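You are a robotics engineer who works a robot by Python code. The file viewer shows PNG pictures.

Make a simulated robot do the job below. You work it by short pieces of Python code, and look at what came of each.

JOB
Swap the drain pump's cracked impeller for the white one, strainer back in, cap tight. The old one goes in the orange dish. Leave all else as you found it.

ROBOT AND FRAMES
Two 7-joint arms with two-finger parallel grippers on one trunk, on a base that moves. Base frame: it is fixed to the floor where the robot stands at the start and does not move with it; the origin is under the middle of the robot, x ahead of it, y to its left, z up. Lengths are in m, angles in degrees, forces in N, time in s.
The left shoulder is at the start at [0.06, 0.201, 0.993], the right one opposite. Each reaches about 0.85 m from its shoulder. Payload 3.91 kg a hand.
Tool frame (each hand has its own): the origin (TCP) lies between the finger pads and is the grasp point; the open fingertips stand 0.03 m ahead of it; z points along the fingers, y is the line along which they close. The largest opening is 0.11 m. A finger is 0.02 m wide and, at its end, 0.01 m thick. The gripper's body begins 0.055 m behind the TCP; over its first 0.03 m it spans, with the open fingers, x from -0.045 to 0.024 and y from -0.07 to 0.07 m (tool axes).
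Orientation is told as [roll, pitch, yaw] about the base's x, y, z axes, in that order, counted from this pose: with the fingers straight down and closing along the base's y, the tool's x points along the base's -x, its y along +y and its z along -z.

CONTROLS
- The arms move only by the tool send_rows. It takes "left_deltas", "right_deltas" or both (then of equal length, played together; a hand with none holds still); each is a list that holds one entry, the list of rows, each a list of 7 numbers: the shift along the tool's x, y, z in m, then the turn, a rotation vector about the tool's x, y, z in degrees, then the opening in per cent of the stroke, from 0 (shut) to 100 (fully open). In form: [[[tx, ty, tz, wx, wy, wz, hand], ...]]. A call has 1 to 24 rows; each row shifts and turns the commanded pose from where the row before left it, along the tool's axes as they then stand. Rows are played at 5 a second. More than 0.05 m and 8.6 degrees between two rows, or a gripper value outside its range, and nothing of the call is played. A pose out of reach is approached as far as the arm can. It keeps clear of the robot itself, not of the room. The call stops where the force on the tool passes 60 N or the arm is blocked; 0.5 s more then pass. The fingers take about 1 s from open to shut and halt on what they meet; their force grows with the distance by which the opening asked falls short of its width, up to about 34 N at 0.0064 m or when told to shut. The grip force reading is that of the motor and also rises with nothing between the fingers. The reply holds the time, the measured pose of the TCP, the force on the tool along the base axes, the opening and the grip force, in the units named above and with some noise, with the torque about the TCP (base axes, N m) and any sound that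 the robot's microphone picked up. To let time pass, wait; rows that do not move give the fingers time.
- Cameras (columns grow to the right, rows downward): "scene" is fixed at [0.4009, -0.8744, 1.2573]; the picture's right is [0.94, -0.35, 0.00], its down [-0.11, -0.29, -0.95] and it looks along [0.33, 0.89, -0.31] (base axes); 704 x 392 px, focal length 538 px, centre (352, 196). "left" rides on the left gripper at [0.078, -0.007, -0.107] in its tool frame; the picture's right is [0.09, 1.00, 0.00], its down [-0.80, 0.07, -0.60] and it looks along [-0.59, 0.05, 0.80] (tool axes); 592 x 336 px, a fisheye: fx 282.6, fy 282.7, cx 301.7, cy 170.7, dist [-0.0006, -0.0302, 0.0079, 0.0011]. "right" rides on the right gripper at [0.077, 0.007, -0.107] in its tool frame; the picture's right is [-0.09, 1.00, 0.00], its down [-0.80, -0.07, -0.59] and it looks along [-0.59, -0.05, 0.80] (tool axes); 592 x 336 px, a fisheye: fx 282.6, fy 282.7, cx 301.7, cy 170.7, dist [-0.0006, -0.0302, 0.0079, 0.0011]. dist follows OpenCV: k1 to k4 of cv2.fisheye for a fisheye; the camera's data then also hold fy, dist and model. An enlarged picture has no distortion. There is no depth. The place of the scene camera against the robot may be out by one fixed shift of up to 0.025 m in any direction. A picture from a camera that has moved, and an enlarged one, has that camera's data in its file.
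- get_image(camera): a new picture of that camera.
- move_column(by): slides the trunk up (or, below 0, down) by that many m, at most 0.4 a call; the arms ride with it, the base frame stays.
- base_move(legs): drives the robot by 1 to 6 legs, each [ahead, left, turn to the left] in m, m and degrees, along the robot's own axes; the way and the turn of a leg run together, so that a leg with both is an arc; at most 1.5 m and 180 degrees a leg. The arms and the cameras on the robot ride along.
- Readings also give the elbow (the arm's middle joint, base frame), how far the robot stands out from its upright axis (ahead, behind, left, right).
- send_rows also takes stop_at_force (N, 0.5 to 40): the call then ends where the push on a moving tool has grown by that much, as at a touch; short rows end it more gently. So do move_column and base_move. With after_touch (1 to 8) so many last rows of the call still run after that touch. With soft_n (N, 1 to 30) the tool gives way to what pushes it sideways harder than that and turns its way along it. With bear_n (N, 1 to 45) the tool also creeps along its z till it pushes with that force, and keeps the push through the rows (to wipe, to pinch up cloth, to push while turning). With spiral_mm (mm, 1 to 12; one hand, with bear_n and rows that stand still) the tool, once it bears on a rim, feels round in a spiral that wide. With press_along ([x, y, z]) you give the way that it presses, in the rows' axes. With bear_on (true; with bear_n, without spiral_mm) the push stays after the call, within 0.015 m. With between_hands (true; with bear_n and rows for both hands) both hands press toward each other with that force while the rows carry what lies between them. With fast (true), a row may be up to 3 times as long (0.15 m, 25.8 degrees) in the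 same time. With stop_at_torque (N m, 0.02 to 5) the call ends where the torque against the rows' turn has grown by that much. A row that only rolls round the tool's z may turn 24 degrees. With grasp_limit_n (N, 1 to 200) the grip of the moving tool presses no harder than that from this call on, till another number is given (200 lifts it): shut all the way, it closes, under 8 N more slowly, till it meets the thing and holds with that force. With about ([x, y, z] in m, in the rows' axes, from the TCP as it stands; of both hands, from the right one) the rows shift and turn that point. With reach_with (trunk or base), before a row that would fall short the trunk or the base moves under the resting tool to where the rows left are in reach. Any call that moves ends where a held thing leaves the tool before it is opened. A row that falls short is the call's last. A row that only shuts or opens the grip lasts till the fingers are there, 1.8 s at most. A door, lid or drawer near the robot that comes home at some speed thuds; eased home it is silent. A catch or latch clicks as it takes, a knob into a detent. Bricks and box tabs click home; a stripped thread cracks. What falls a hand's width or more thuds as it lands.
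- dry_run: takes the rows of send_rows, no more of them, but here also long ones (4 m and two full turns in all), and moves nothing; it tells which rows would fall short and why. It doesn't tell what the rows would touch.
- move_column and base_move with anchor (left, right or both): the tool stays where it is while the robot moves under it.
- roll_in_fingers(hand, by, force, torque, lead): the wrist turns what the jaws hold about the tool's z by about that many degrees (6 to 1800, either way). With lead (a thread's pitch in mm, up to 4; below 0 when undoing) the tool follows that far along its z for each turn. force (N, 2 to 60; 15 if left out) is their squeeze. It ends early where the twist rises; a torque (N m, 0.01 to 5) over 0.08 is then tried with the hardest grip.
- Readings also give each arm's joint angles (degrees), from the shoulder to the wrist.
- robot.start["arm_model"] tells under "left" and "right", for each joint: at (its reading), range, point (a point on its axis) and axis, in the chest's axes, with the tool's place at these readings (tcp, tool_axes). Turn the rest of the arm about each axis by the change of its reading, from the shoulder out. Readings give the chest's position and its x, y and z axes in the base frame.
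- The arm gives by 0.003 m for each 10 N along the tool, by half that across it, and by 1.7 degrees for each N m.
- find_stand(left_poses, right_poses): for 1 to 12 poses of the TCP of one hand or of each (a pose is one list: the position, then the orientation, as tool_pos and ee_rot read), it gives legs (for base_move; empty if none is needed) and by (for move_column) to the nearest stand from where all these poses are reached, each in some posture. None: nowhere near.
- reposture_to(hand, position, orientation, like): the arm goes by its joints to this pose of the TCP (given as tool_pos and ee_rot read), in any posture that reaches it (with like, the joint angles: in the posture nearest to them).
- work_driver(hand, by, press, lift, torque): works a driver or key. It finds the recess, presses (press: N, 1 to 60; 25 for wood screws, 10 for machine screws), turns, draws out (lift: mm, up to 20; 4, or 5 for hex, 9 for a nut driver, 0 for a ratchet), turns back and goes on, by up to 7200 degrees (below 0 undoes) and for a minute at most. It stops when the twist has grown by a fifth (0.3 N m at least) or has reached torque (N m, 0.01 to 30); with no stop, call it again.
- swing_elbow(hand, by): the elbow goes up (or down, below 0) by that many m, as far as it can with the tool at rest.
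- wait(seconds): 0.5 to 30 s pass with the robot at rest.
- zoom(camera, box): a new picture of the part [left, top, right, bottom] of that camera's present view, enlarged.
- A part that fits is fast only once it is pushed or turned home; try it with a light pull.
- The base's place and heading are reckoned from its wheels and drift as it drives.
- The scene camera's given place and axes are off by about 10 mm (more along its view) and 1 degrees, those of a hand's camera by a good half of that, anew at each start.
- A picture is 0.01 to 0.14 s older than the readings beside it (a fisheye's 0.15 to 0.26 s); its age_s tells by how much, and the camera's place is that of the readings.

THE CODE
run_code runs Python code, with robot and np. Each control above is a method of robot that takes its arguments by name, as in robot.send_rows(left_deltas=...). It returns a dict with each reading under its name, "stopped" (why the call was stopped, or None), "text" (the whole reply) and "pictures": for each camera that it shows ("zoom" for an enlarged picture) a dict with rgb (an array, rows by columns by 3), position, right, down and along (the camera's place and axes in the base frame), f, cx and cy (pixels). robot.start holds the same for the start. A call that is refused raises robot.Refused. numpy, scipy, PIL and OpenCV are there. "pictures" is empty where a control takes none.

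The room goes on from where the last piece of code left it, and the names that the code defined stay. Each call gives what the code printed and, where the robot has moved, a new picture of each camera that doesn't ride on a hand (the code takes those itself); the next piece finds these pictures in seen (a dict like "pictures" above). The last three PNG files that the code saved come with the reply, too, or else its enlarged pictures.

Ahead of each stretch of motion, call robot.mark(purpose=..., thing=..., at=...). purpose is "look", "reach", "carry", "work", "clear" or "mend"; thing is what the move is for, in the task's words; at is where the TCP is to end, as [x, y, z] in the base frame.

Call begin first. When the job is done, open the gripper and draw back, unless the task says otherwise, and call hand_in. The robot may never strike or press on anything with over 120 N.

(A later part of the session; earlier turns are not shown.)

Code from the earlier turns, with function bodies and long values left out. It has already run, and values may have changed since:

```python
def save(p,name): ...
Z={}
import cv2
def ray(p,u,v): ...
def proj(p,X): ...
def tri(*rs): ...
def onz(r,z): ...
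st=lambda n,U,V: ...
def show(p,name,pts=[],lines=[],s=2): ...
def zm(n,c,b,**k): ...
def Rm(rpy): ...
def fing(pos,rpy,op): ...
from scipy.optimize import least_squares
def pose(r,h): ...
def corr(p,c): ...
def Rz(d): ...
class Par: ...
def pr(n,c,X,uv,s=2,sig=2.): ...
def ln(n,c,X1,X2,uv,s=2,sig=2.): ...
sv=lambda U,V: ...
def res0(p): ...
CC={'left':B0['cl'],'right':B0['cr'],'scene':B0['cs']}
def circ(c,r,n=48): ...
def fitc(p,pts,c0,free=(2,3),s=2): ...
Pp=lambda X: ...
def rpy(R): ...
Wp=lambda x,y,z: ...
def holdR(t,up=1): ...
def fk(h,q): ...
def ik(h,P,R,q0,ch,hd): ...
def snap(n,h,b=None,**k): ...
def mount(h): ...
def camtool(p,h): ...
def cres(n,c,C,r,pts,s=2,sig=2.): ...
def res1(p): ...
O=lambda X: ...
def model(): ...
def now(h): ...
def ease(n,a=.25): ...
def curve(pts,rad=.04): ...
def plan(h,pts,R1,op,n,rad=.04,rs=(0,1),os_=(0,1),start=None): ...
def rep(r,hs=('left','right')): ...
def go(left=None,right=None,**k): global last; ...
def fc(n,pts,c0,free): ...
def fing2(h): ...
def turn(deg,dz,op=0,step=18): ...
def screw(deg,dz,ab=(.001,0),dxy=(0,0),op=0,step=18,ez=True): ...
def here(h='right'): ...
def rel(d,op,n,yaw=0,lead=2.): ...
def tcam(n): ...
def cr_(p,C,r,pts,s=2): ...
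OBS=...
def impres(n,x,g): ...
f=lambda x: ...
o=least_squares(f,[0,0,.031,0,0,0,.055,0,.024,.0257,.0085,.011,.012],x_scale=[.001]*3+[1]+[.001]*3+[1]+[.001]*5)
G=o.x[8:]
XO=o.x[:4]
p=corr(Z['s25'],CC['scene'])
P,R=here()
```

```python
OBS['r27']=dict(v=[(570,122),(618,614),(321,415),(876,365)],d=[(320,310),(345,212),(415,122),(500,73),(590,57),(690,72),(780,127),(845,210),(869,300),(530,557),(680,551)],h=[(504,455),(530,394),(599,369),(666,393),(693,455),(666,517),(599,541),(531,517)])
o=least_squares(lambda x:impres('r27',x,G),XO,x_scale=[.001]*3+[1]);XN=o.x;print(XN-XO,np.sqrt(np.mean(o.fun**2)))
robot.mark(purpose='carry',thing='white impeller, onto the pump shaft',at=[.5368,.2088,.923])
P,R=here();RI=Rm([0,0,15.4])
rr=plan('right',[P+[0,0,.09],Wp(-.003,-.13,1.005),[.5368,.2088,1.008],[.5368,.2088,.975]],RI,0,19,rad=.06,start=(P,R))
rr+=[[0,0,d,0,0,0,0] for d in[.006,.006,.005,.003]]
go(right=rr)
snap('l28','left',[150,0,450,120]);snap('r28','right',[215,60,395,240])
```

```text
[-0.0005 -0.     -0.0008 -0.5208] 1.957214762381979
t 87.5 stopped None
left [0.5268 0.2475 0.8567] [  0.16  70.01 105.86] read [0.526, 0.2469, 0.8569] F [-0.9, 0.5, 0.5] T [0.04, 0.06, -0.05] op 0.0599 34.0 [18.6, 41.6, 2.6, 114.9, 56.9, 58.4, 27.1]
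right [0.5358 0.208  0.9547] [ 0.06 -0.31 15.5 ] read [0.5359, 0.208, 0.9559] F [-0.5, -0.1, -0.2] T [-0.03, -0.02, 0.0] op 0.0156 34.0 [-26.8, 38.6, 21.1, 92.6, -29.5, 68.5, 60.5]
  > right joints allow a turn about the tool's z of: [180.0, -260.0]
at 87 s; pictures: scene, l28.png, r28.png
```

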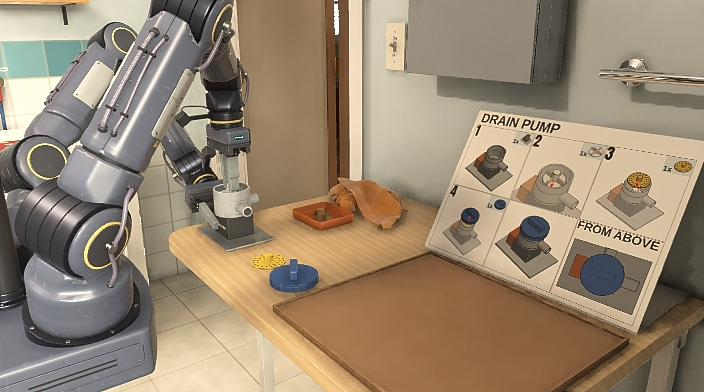

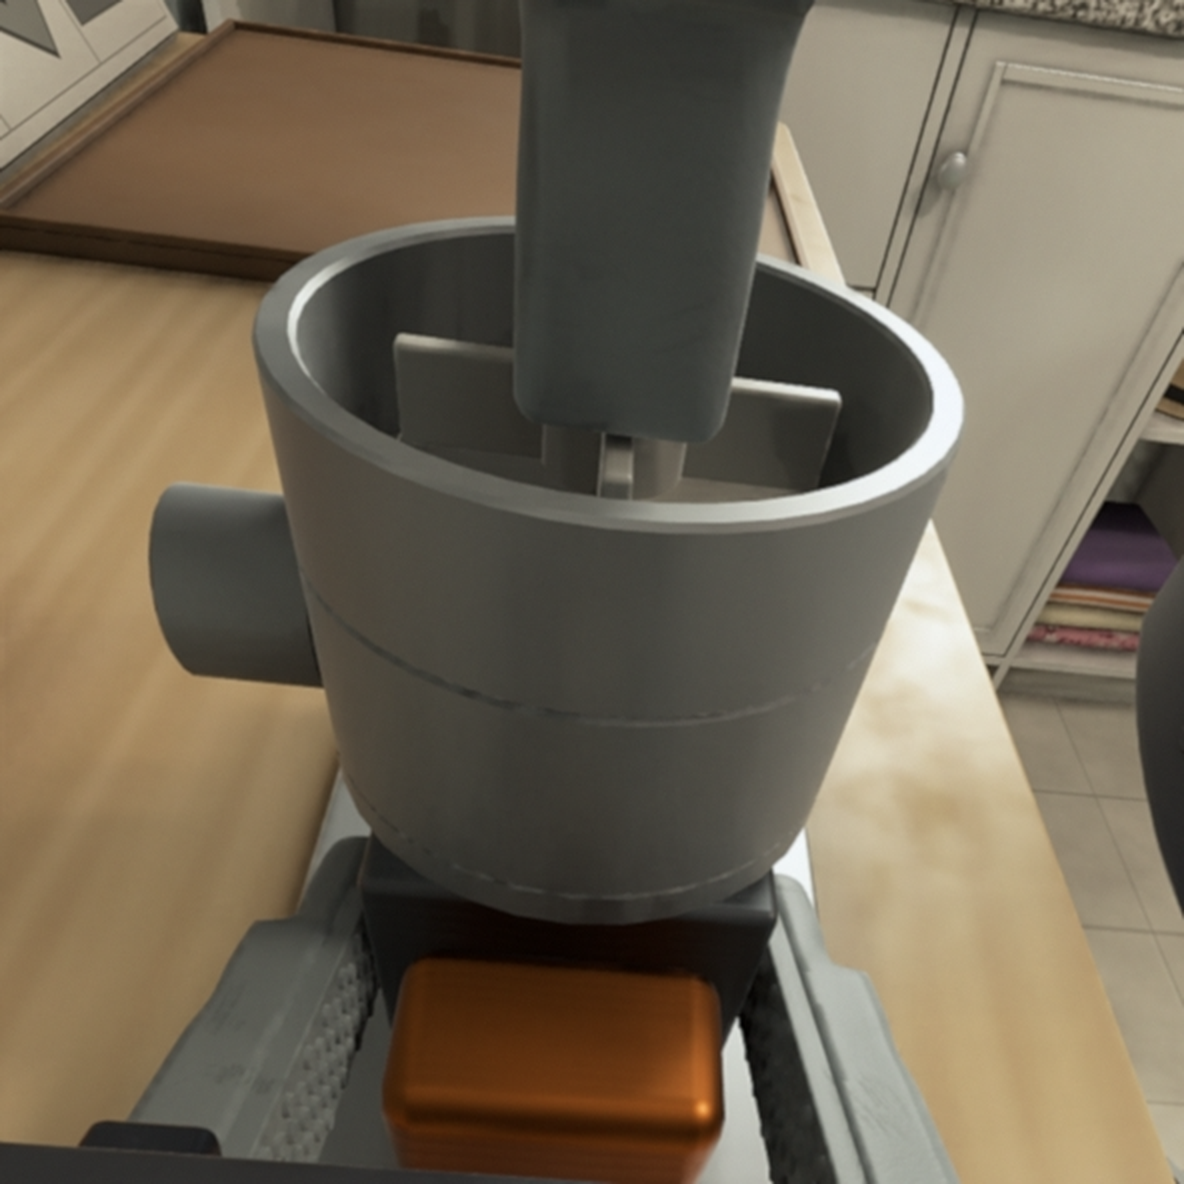

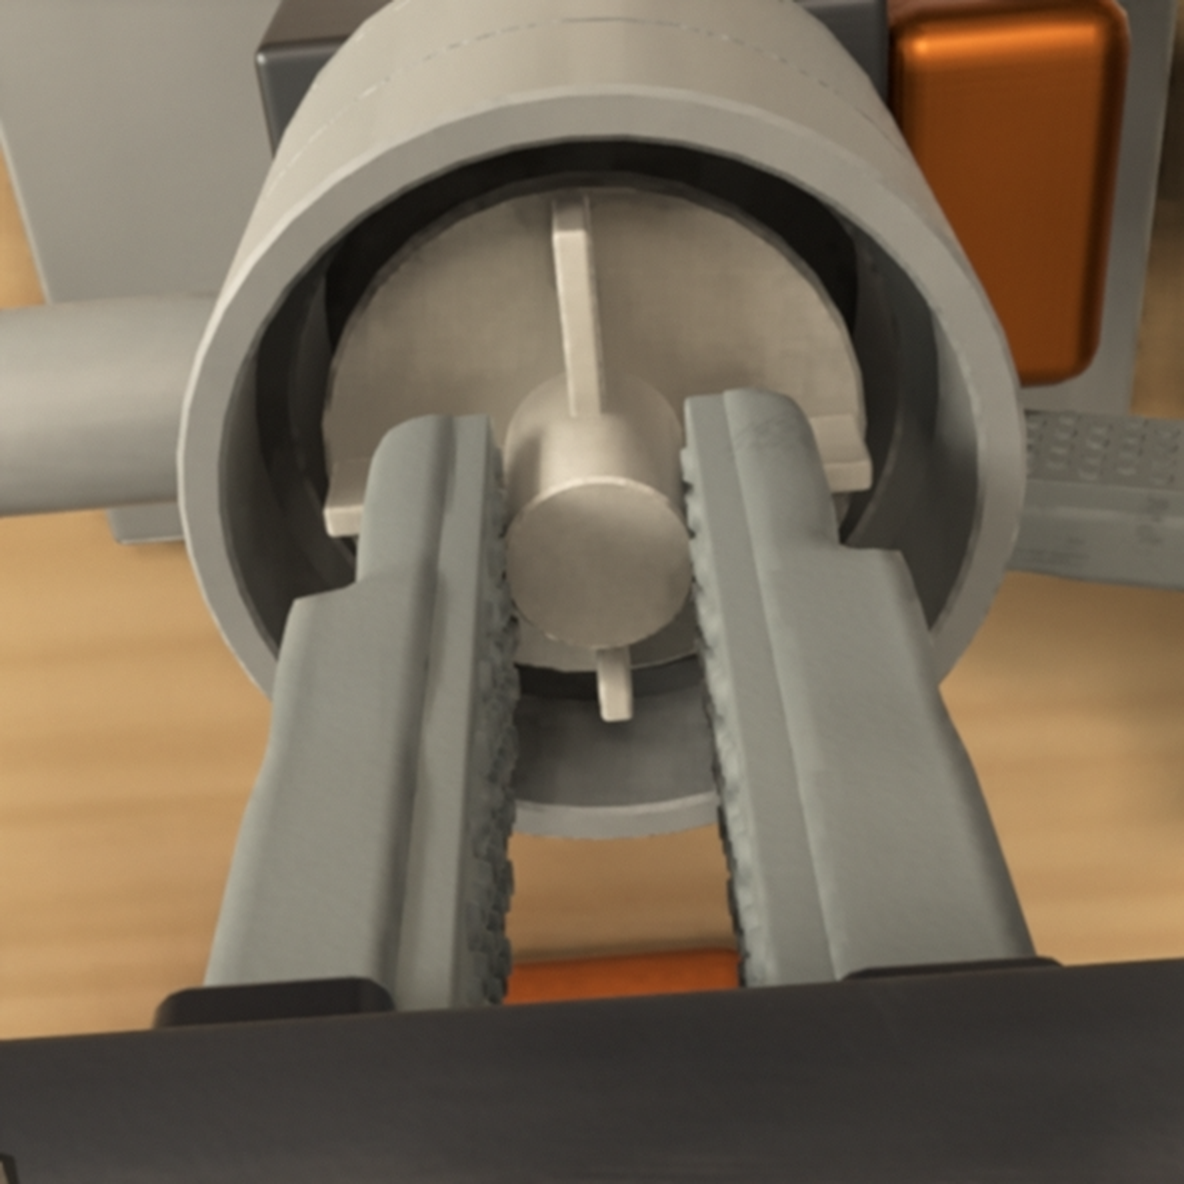

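```python
def rimfit(n,pts,z0,r=.038):
    p=tcam(n);o=least_squares(lambda x:cr_(p,x,r,pts),[0,0,z0],x_scale=.001);print(n,o.x,np.sqrt(np.mean(o.fun**2)).round(1));return o.x
rimfit('r28',[(177,480),(200,340),(290,200),(420,125),(600,87),(780,122),(920,220),(1000,340),(1026,470),(1000,590),(950,678),(610,839),(250,672),(195,580)],.03)
rimfit('r22',[(130,430),(155,290),(250,150),(420,52),(600,15),(800,52),(950,150),(1050,280),(1083,420),(1060,560),(1000,655),(610,833),(220,668),(150,550)],.015)
rimfit('r21',[(92,520),(125,355),(215,225),(400,115),(600,80),(800,112),(980,222),(1085,360),(1120,510),(1095,650),(1030,752),(200,768),(115,640)],.0)
rimfit('r20',[(85,545),(118,380),(210,245),(400,138),(600,102),(800,132),(990,246),(1095,385),(1131,535),(1105,675),(1040,780),(195,795),(108,665)],.0)
```

```text
r28 [-0.0015  0.0002  0.0289] 3.6
r22 [0.0002 0.0002 0.0123] 4.3
r21 [ 0.0001 -0.0001 -0.0003] 5.3
r20 [-0.0002 -0.0001 -0.0033] 5.8
at 87 s; pictures: none, as the robot has not moved
```

```python
rr=[[-.0003,.0001,.003,0,0,.1,0],[-.0003,.0001,.004,0,0,.1,0],[0,0,.004,0,0,0,0],[0,0,.003,0,0,0,0]]+[[0,0,.0015,0,0,0,0]]*16
go(right=rr,stop_at_force=4)
snap('l29','left',[150,0,450,120]);snap('r29','right',[215,75,395,255])
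```

```text
t 91.7 stopped stopped in row 19 (right hand): the force on the tool changed by as much as was asked; the commanded pose now lies on the row's line, as far along as the tool got
left [0.5268 0.2475 0.8567] [  0.16  70.02 105.86] read [0.526, 0.2469, 0.8569] F [-0.6, -0.1, 0.1] T [0.1, 0.02, -0.06] op 0.0599 33.7 [18.5, 41.6, 2.6, 114.9, 57.0, 58.3, 27.1]
right [0.5356 0.209  0.923 ] [-0.14 -0.11 15.5 ] read [0.536, 0.2085, 0.9229] F [0.3, 2.3, 0.2] T [0.07, 0.01, 0.0] op 0.0156 33.4 [-26.5, 41.2, 19.6, 95.0, -30.9, 63.8, 61.5]
  > right joints allow a turn about the tool's z of: [180.0, -260.0]
  > stopped in row 19 (right hand): the force on the tool changed by as much as was asked; the commanded pose now lies on the row's line, as far along as the tool got
at 92 s; pictures: scene, l29.png, r29.png
```

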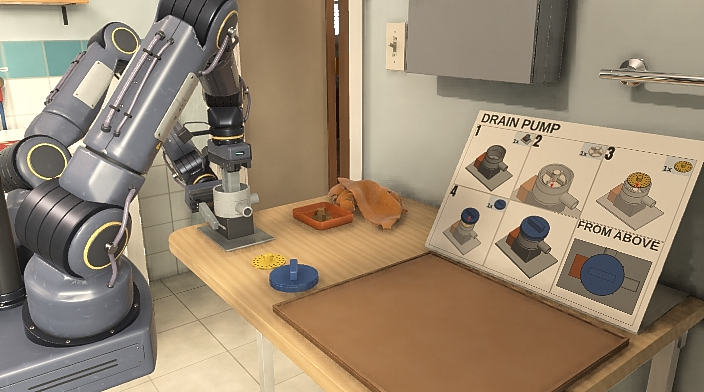

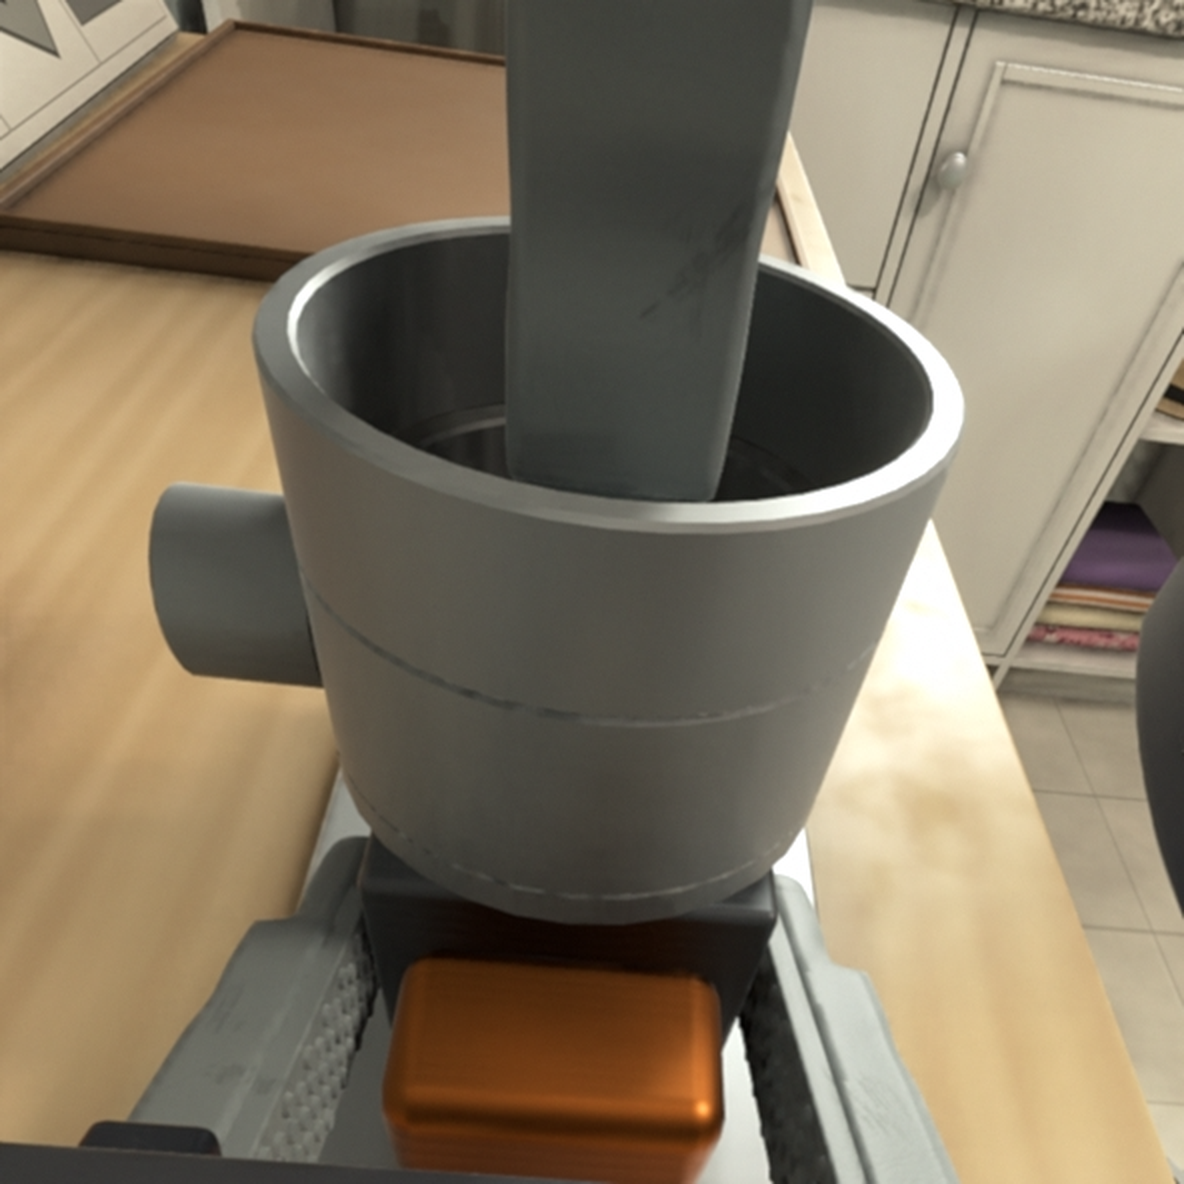

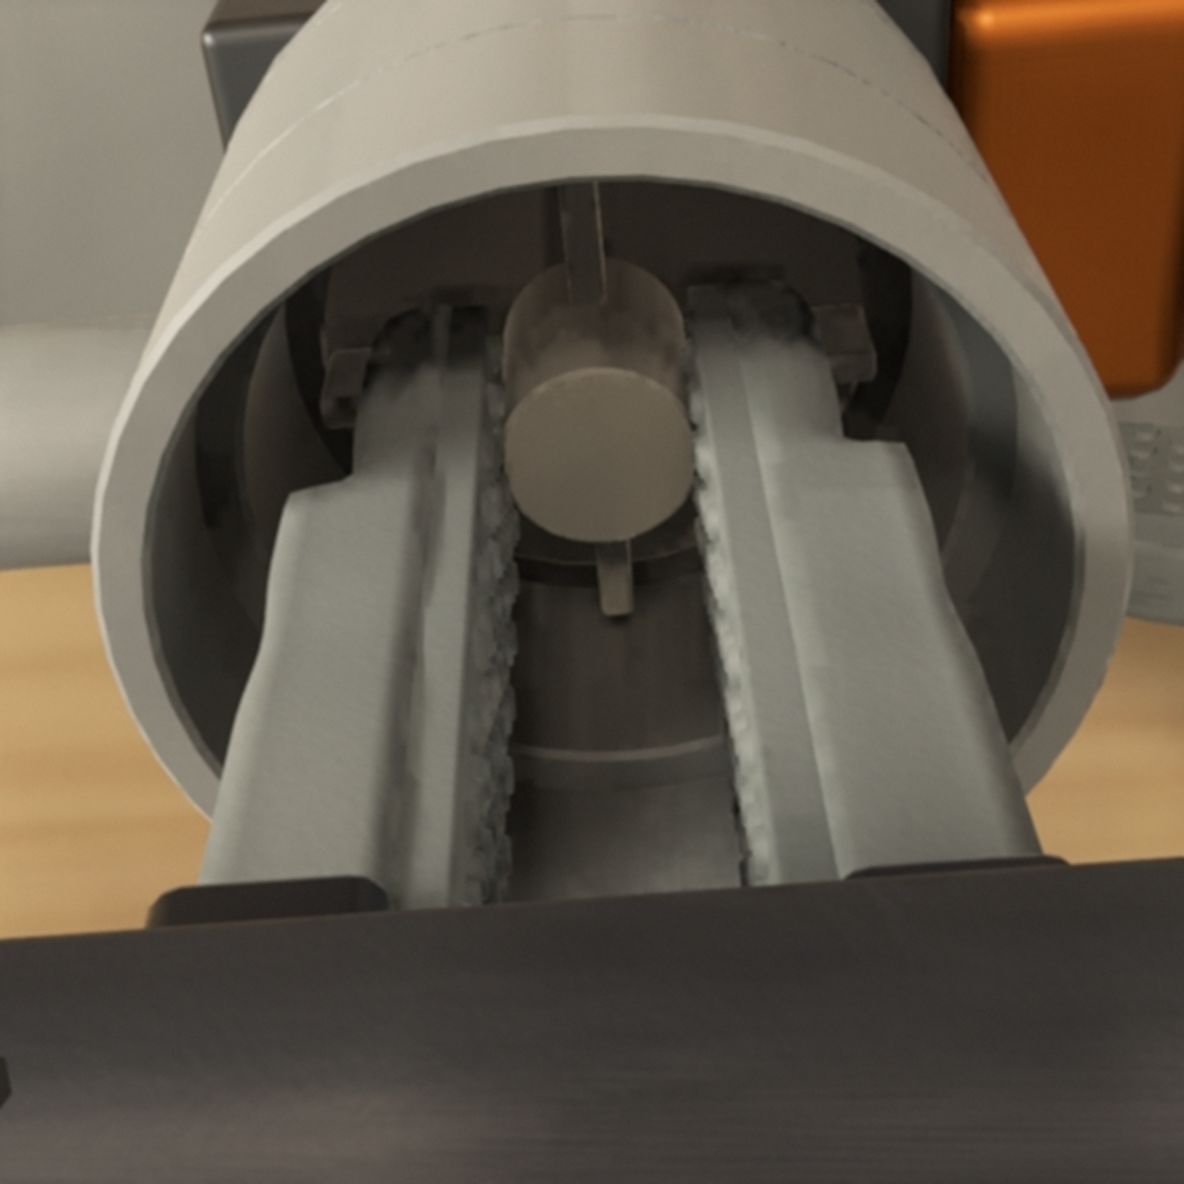

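```python
robot.mark(purpose='work',thing='white impeller: press it home and check it',at=[.536,.209,.922])
go(right=[[0,.0003,.001,0,0,0,0]]+[[0,0,.0012,0,0,0,0]]*4+[[0,0,0,0,0,0,0]]*2)
snap('l30','left',[150,0,450,120]);snap('r30','right',[215,75,395,255]);snap('s30','scene',[195,140,275,225])
```

```text
t 93.2 stopped None
left [0.5268 0.2475 0.8567] [  0.16  70.02 105.86] read [0.526, 0.2469, 0.8569] F [0.1, 0.4, 0.1] T [0.05, 0.0, 0.01] op 0.0599 33.8 [18.5, 41.7, 2.6, 114.8, 56.9, 58.4, 27.1]
right [0.5355 0.209  0.9228] [-0.13 -0.15 15.5 ] read [0.5359, 0.2085, 0.9228] F [-0.7, 0.3, 14.5] T [-0.02, 0.06, 0.03] op 0.0156 33.6 [-26.5, 41.3, 19.6, 94.9, -30.9, 63.8, 61.5]
  > right joints allow a turn about the tool's z of: [180.0, -260.0]
at 93 s; pictures: scene, l30.png, r30.png, s30.png
```

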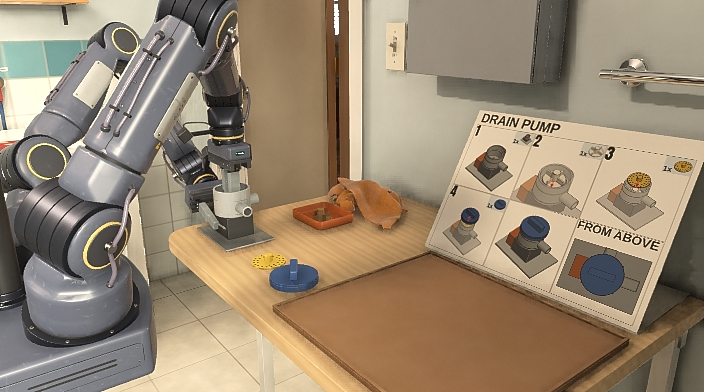

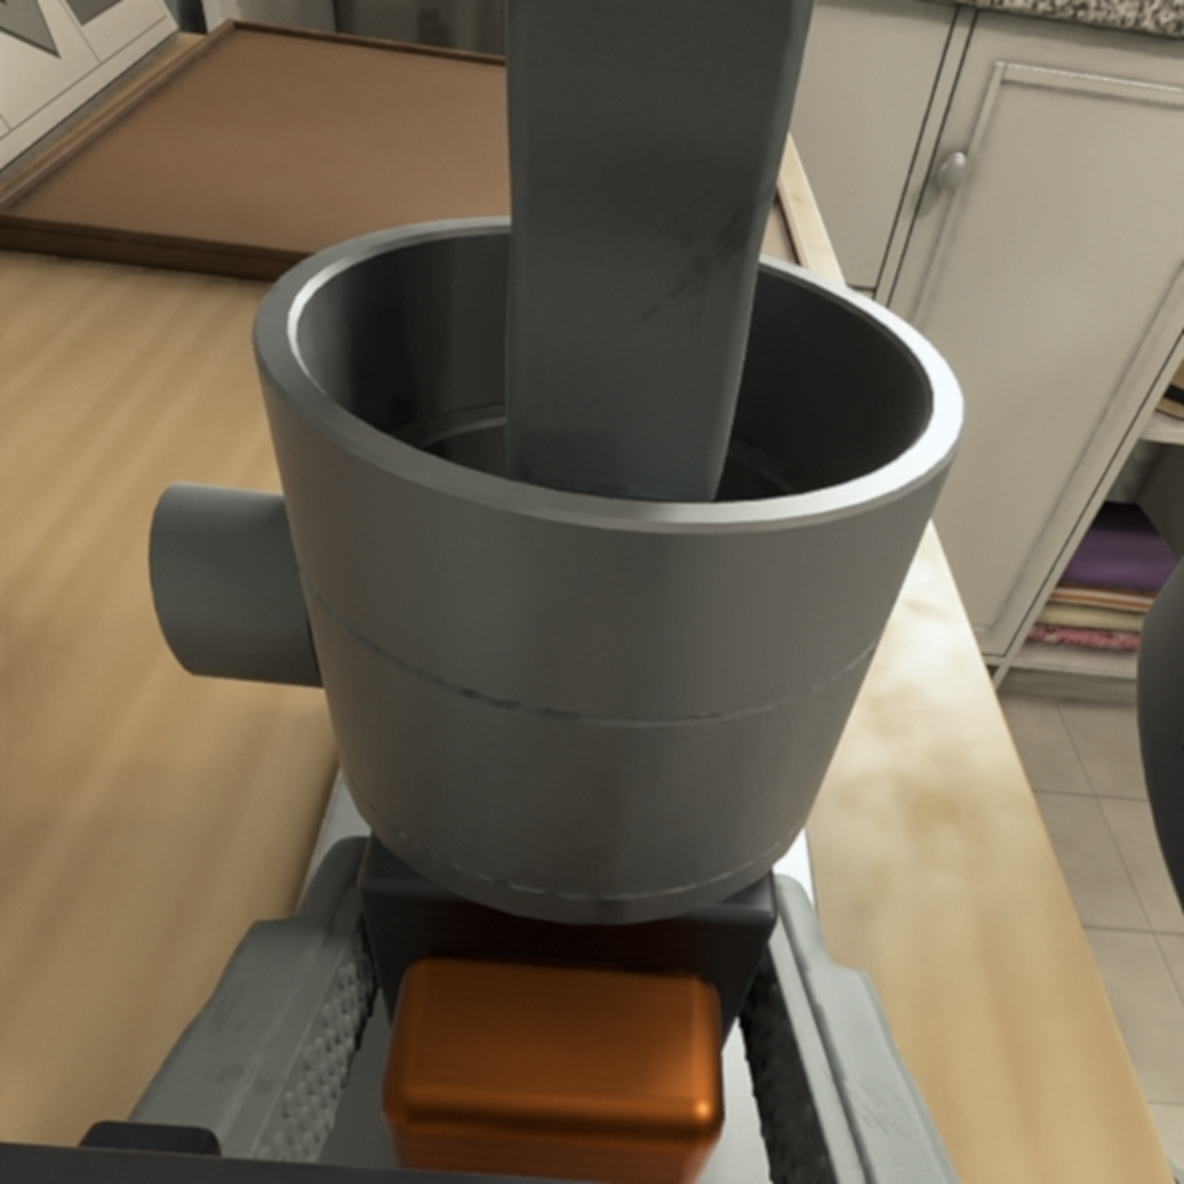

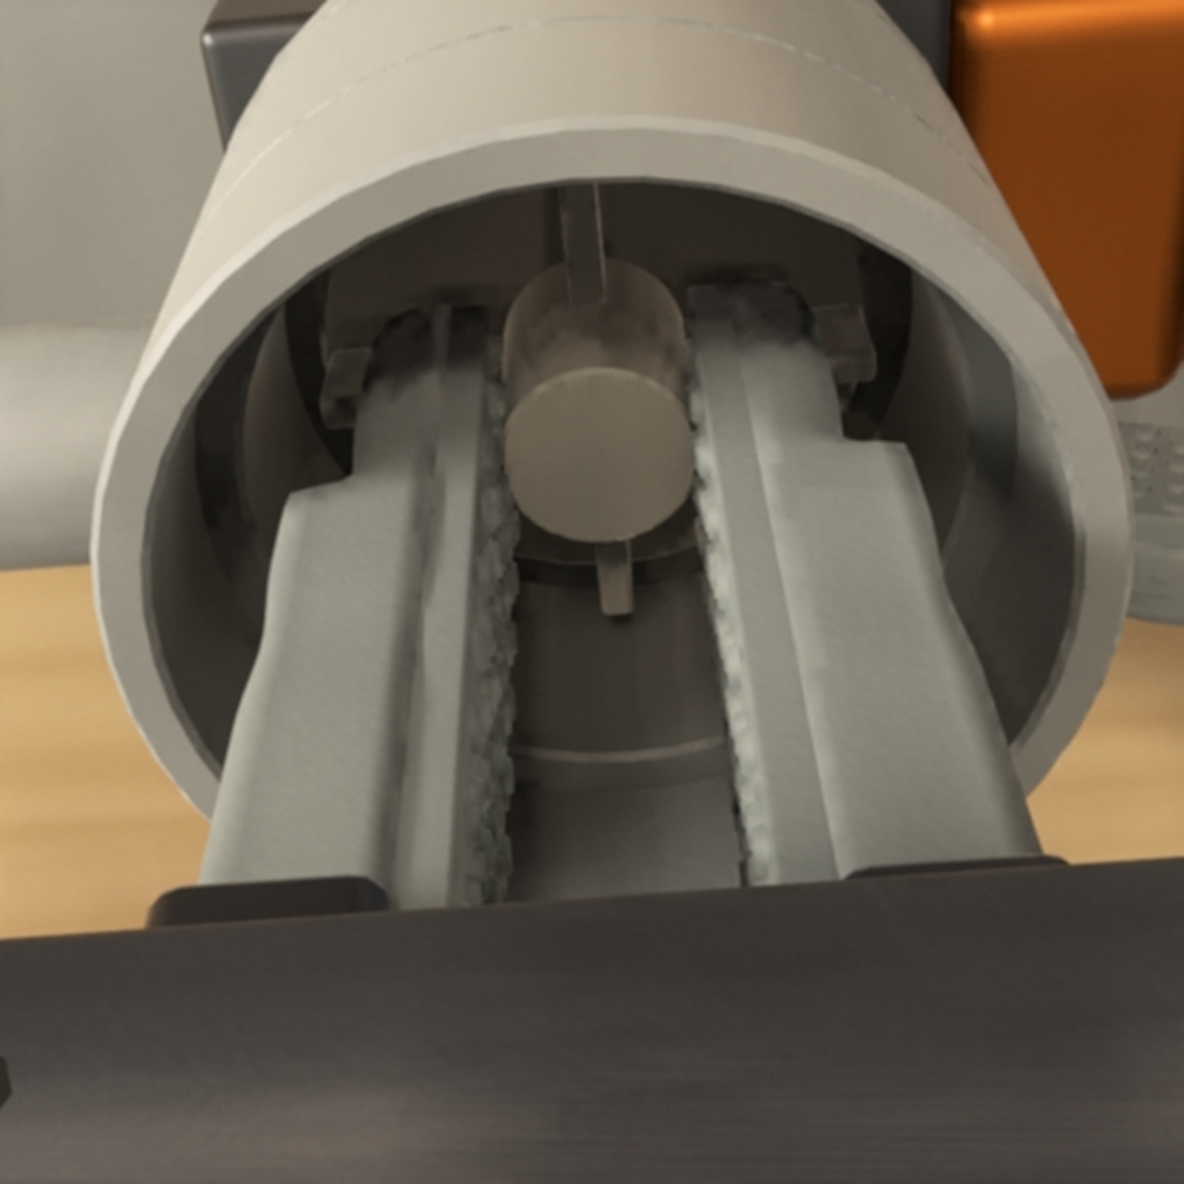

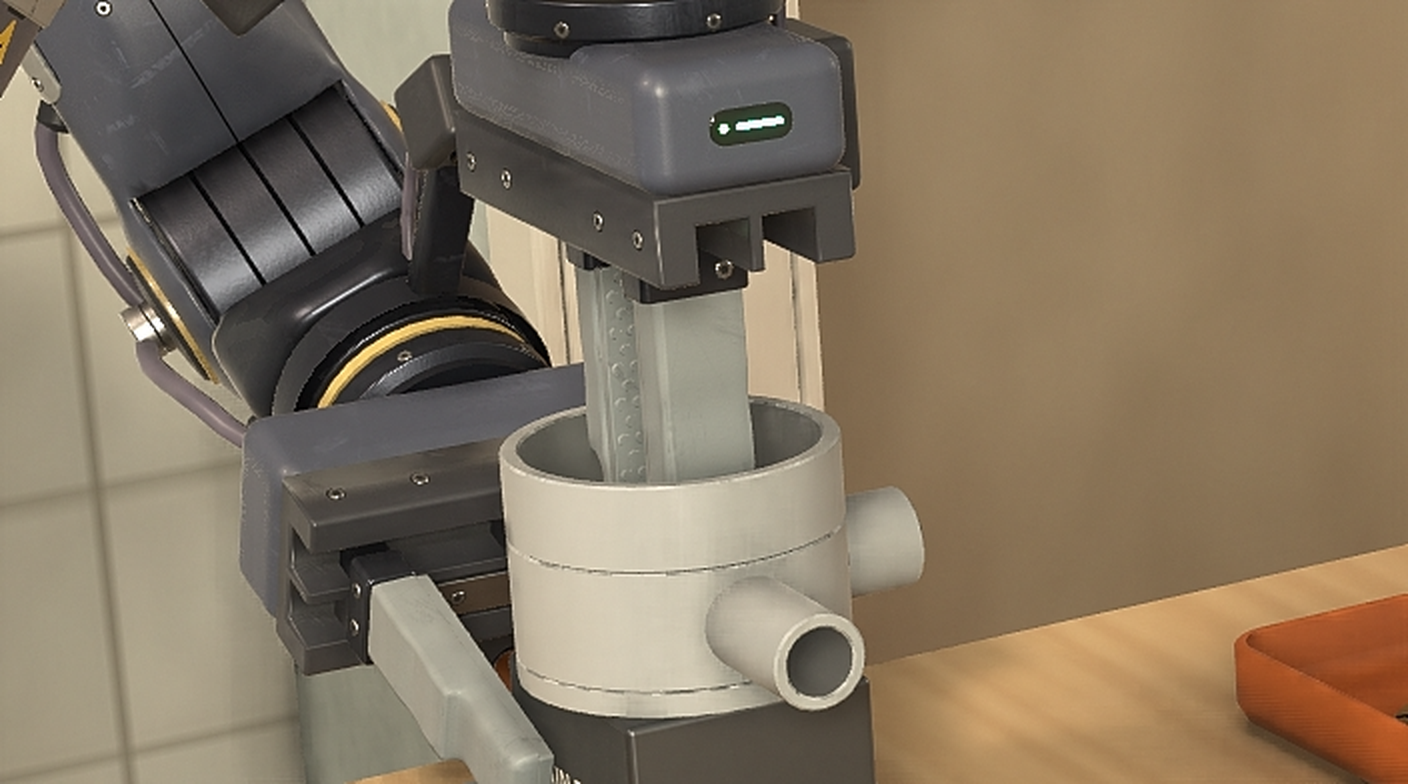

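```python
go(right=[[0,0,-d,0,0,0,0] for d in[.002,.002,.0012,.0007]]+[[0,0,0,0,0,0,0]]*3)
snap('l31','left',[150,0,450,120]);snap('r31','right',[215,75,395,255])
def shift(a,b,box):
    x0,y0,x1,y1=[v//2 for v in box];g=lambda n:cv2.GaussianBlur(cv2.cvtColor(Z[n]['rgb'],cv2.COLOR_RGB2GRAY).astype('float32'),(0,0),1)[y0:y1,x0:x1]
    w=np.eye(2,3,dtype='float32');_,w=cv2.findTransformECC(g(a),g(b),w,cv2.MOTION_TRANSLATION);return w[:,2]*2
for n in('r29','r31','r20'):print(n,shift('r30',n,[960,0,1184,480]),shift('r30',n,[0,0,300,640]))
```

```text
t 94.7 stopped None
left [0.5268 0.2475 0.8567] [  0.16  70.02 105.86] read [0.526, 0.2469, 0.8569] F [-0.5, 2.0, -0.1] T [0.1, 0.01, -0.01] op 0.0599 34.4 [18.5, 41.6, 2.6, 114.9, 56.9, 58.3, 27.1]
right [0.5358 0.2092 0.9235] [-0.29 -0.04 15.54] read [0.5363, 0.2087, 0.923] F [0.4, -0.1, 0.3] T [0.01, 0.03, 0.01] op 0.0156 33.8 [-26.7, 41.3, 19.5, 94.8, -30.8, 64.0, 61.4]
  > right joints allow a turn about the tool's z of: [180.0, -260.0]
r29 [-0.0232 -0.3784] [ 0.3554 -0.8717]
r31 [-0.2941 -3.091 ] [-0.7288 -6.5376]
r20 [-1.9889 -9.6367] [ -2.5909 -11.4419]
at 95 s; pictures: scene, l31.png, r31.png
```

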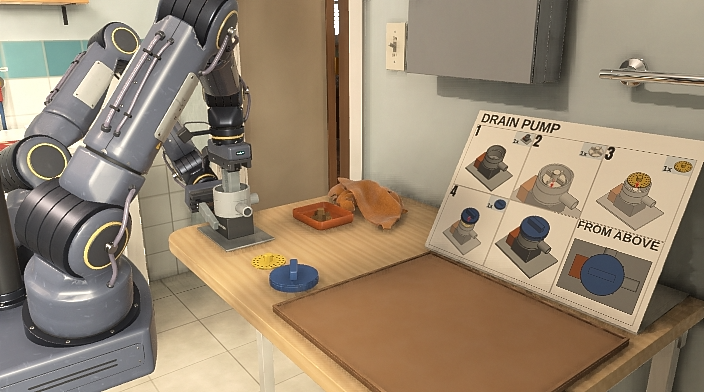

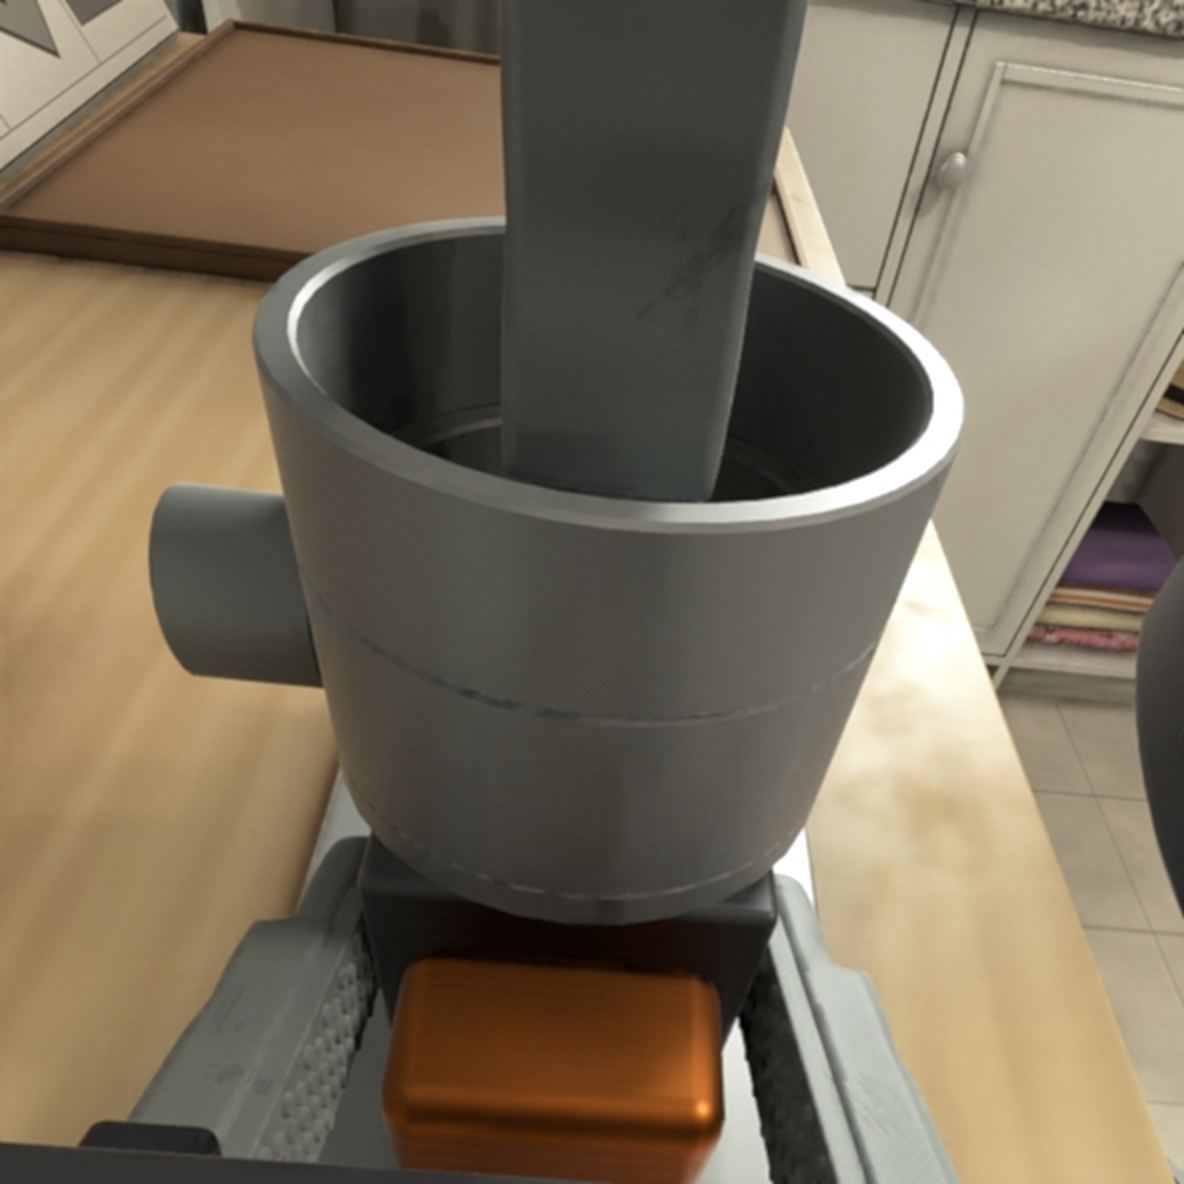

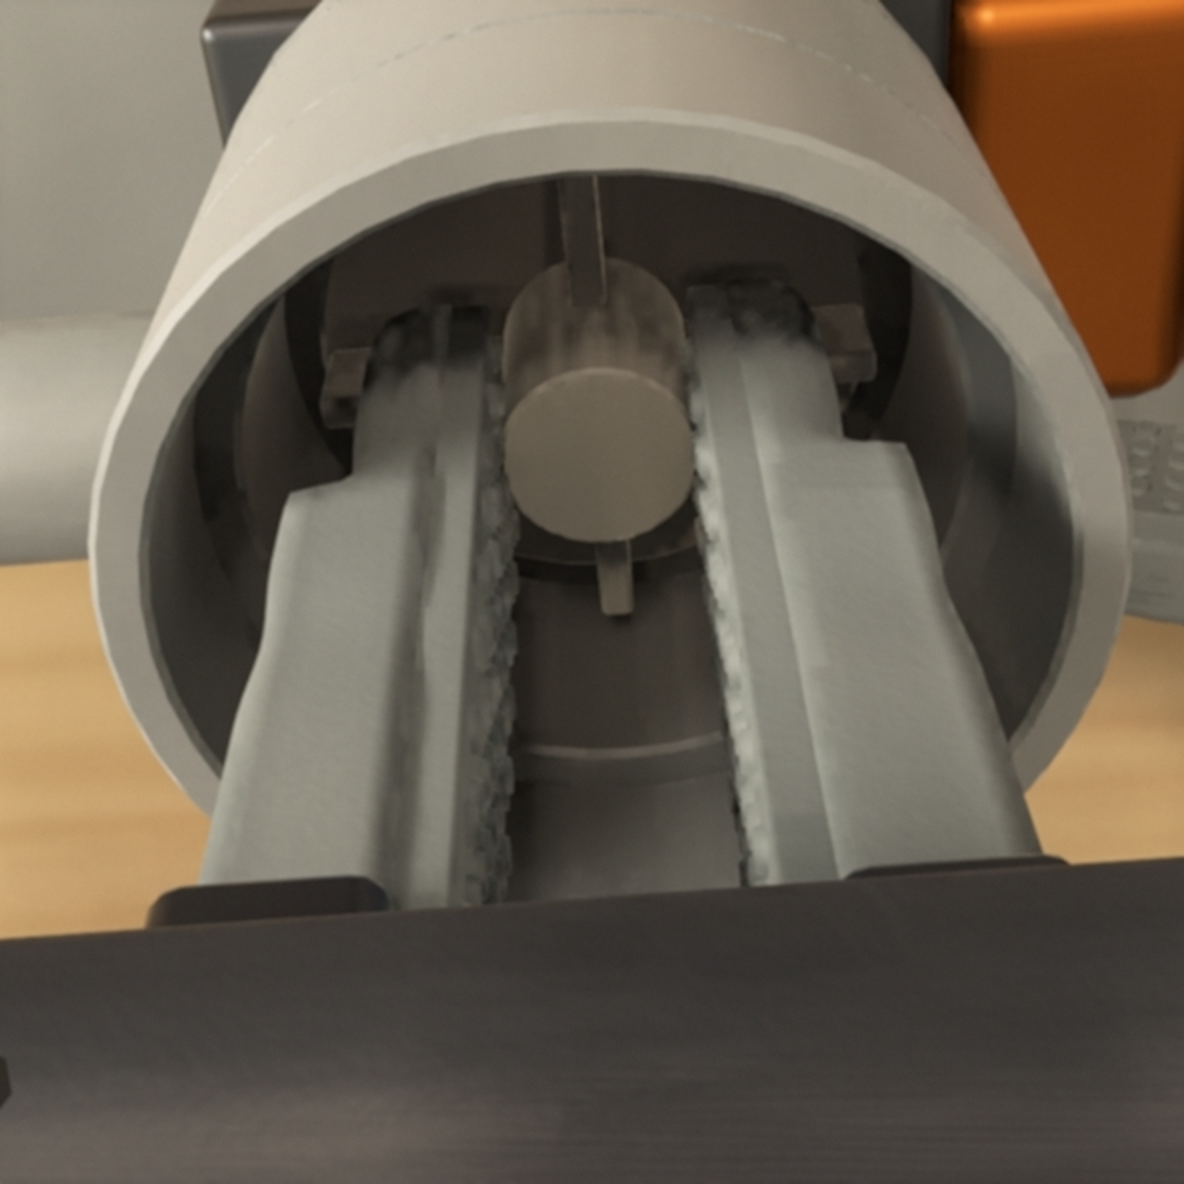

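```python
go(right=[[0,0,-.0005,0,0,0,0]]*2+[[0,0,0,0,0,0,0]]*3)
snap('l32','left',[150,0,450,120]);snap('r32','right',[215,75,395,255]);snap('s32','scene',[195,140,275,225])
for n in('r31','r32','r20','r21'):print(n,shift('r30',n,[960,0,1184,480]),shift('r30',n,[0,0,300,640]))
for n in('s32','s20'):print(n,shift('s30',n,[480,20,840,300]))
```

```text
t 95.8 stopped None
left [0.5268 0.2475 0.8567] [  0.16  70.02 105.86] read [0.526, 0.2469, 0.8569] F [-0.4, 0.2, 0.3] T [0.04, -0.06, -0.01] op 0.0599 33.7 [18.6, 41.6, 2.6, 114.9, 56.9, 58.4, 27.1]
right [0.5364 0.2082 0.9238] [-0.24 -0.03 15.49] read [0.537, 0.2097, 0.9244] F [-0.6, -0.4, 0.1] T [0.04, 0.02, 0.0] op 0.0156 33.9 [-26.7, 41.1, 19.5, 94.6, -30.7, 64.3, 61.3]
  > right joints allow a turn about the tool's z of: [180.0, -260.0]
r31 [-0.2941 -3.091 ] [-0.7288 -6.5376]
r32 [ -4.1689 -13.2662] [  2.0702 -19.1898]
r20 [-1.9889 -9.6367] [ -2.5909 -11.4419]
r21 [ -6.6157 -27.4195] [  1.6641 -33.3073]
s32 [  0.2923 -10.3701]
s20 [ 1.4048 -0.9686]
at 96 s; pictures: scene, l32.png, r32.png, s32.png
```

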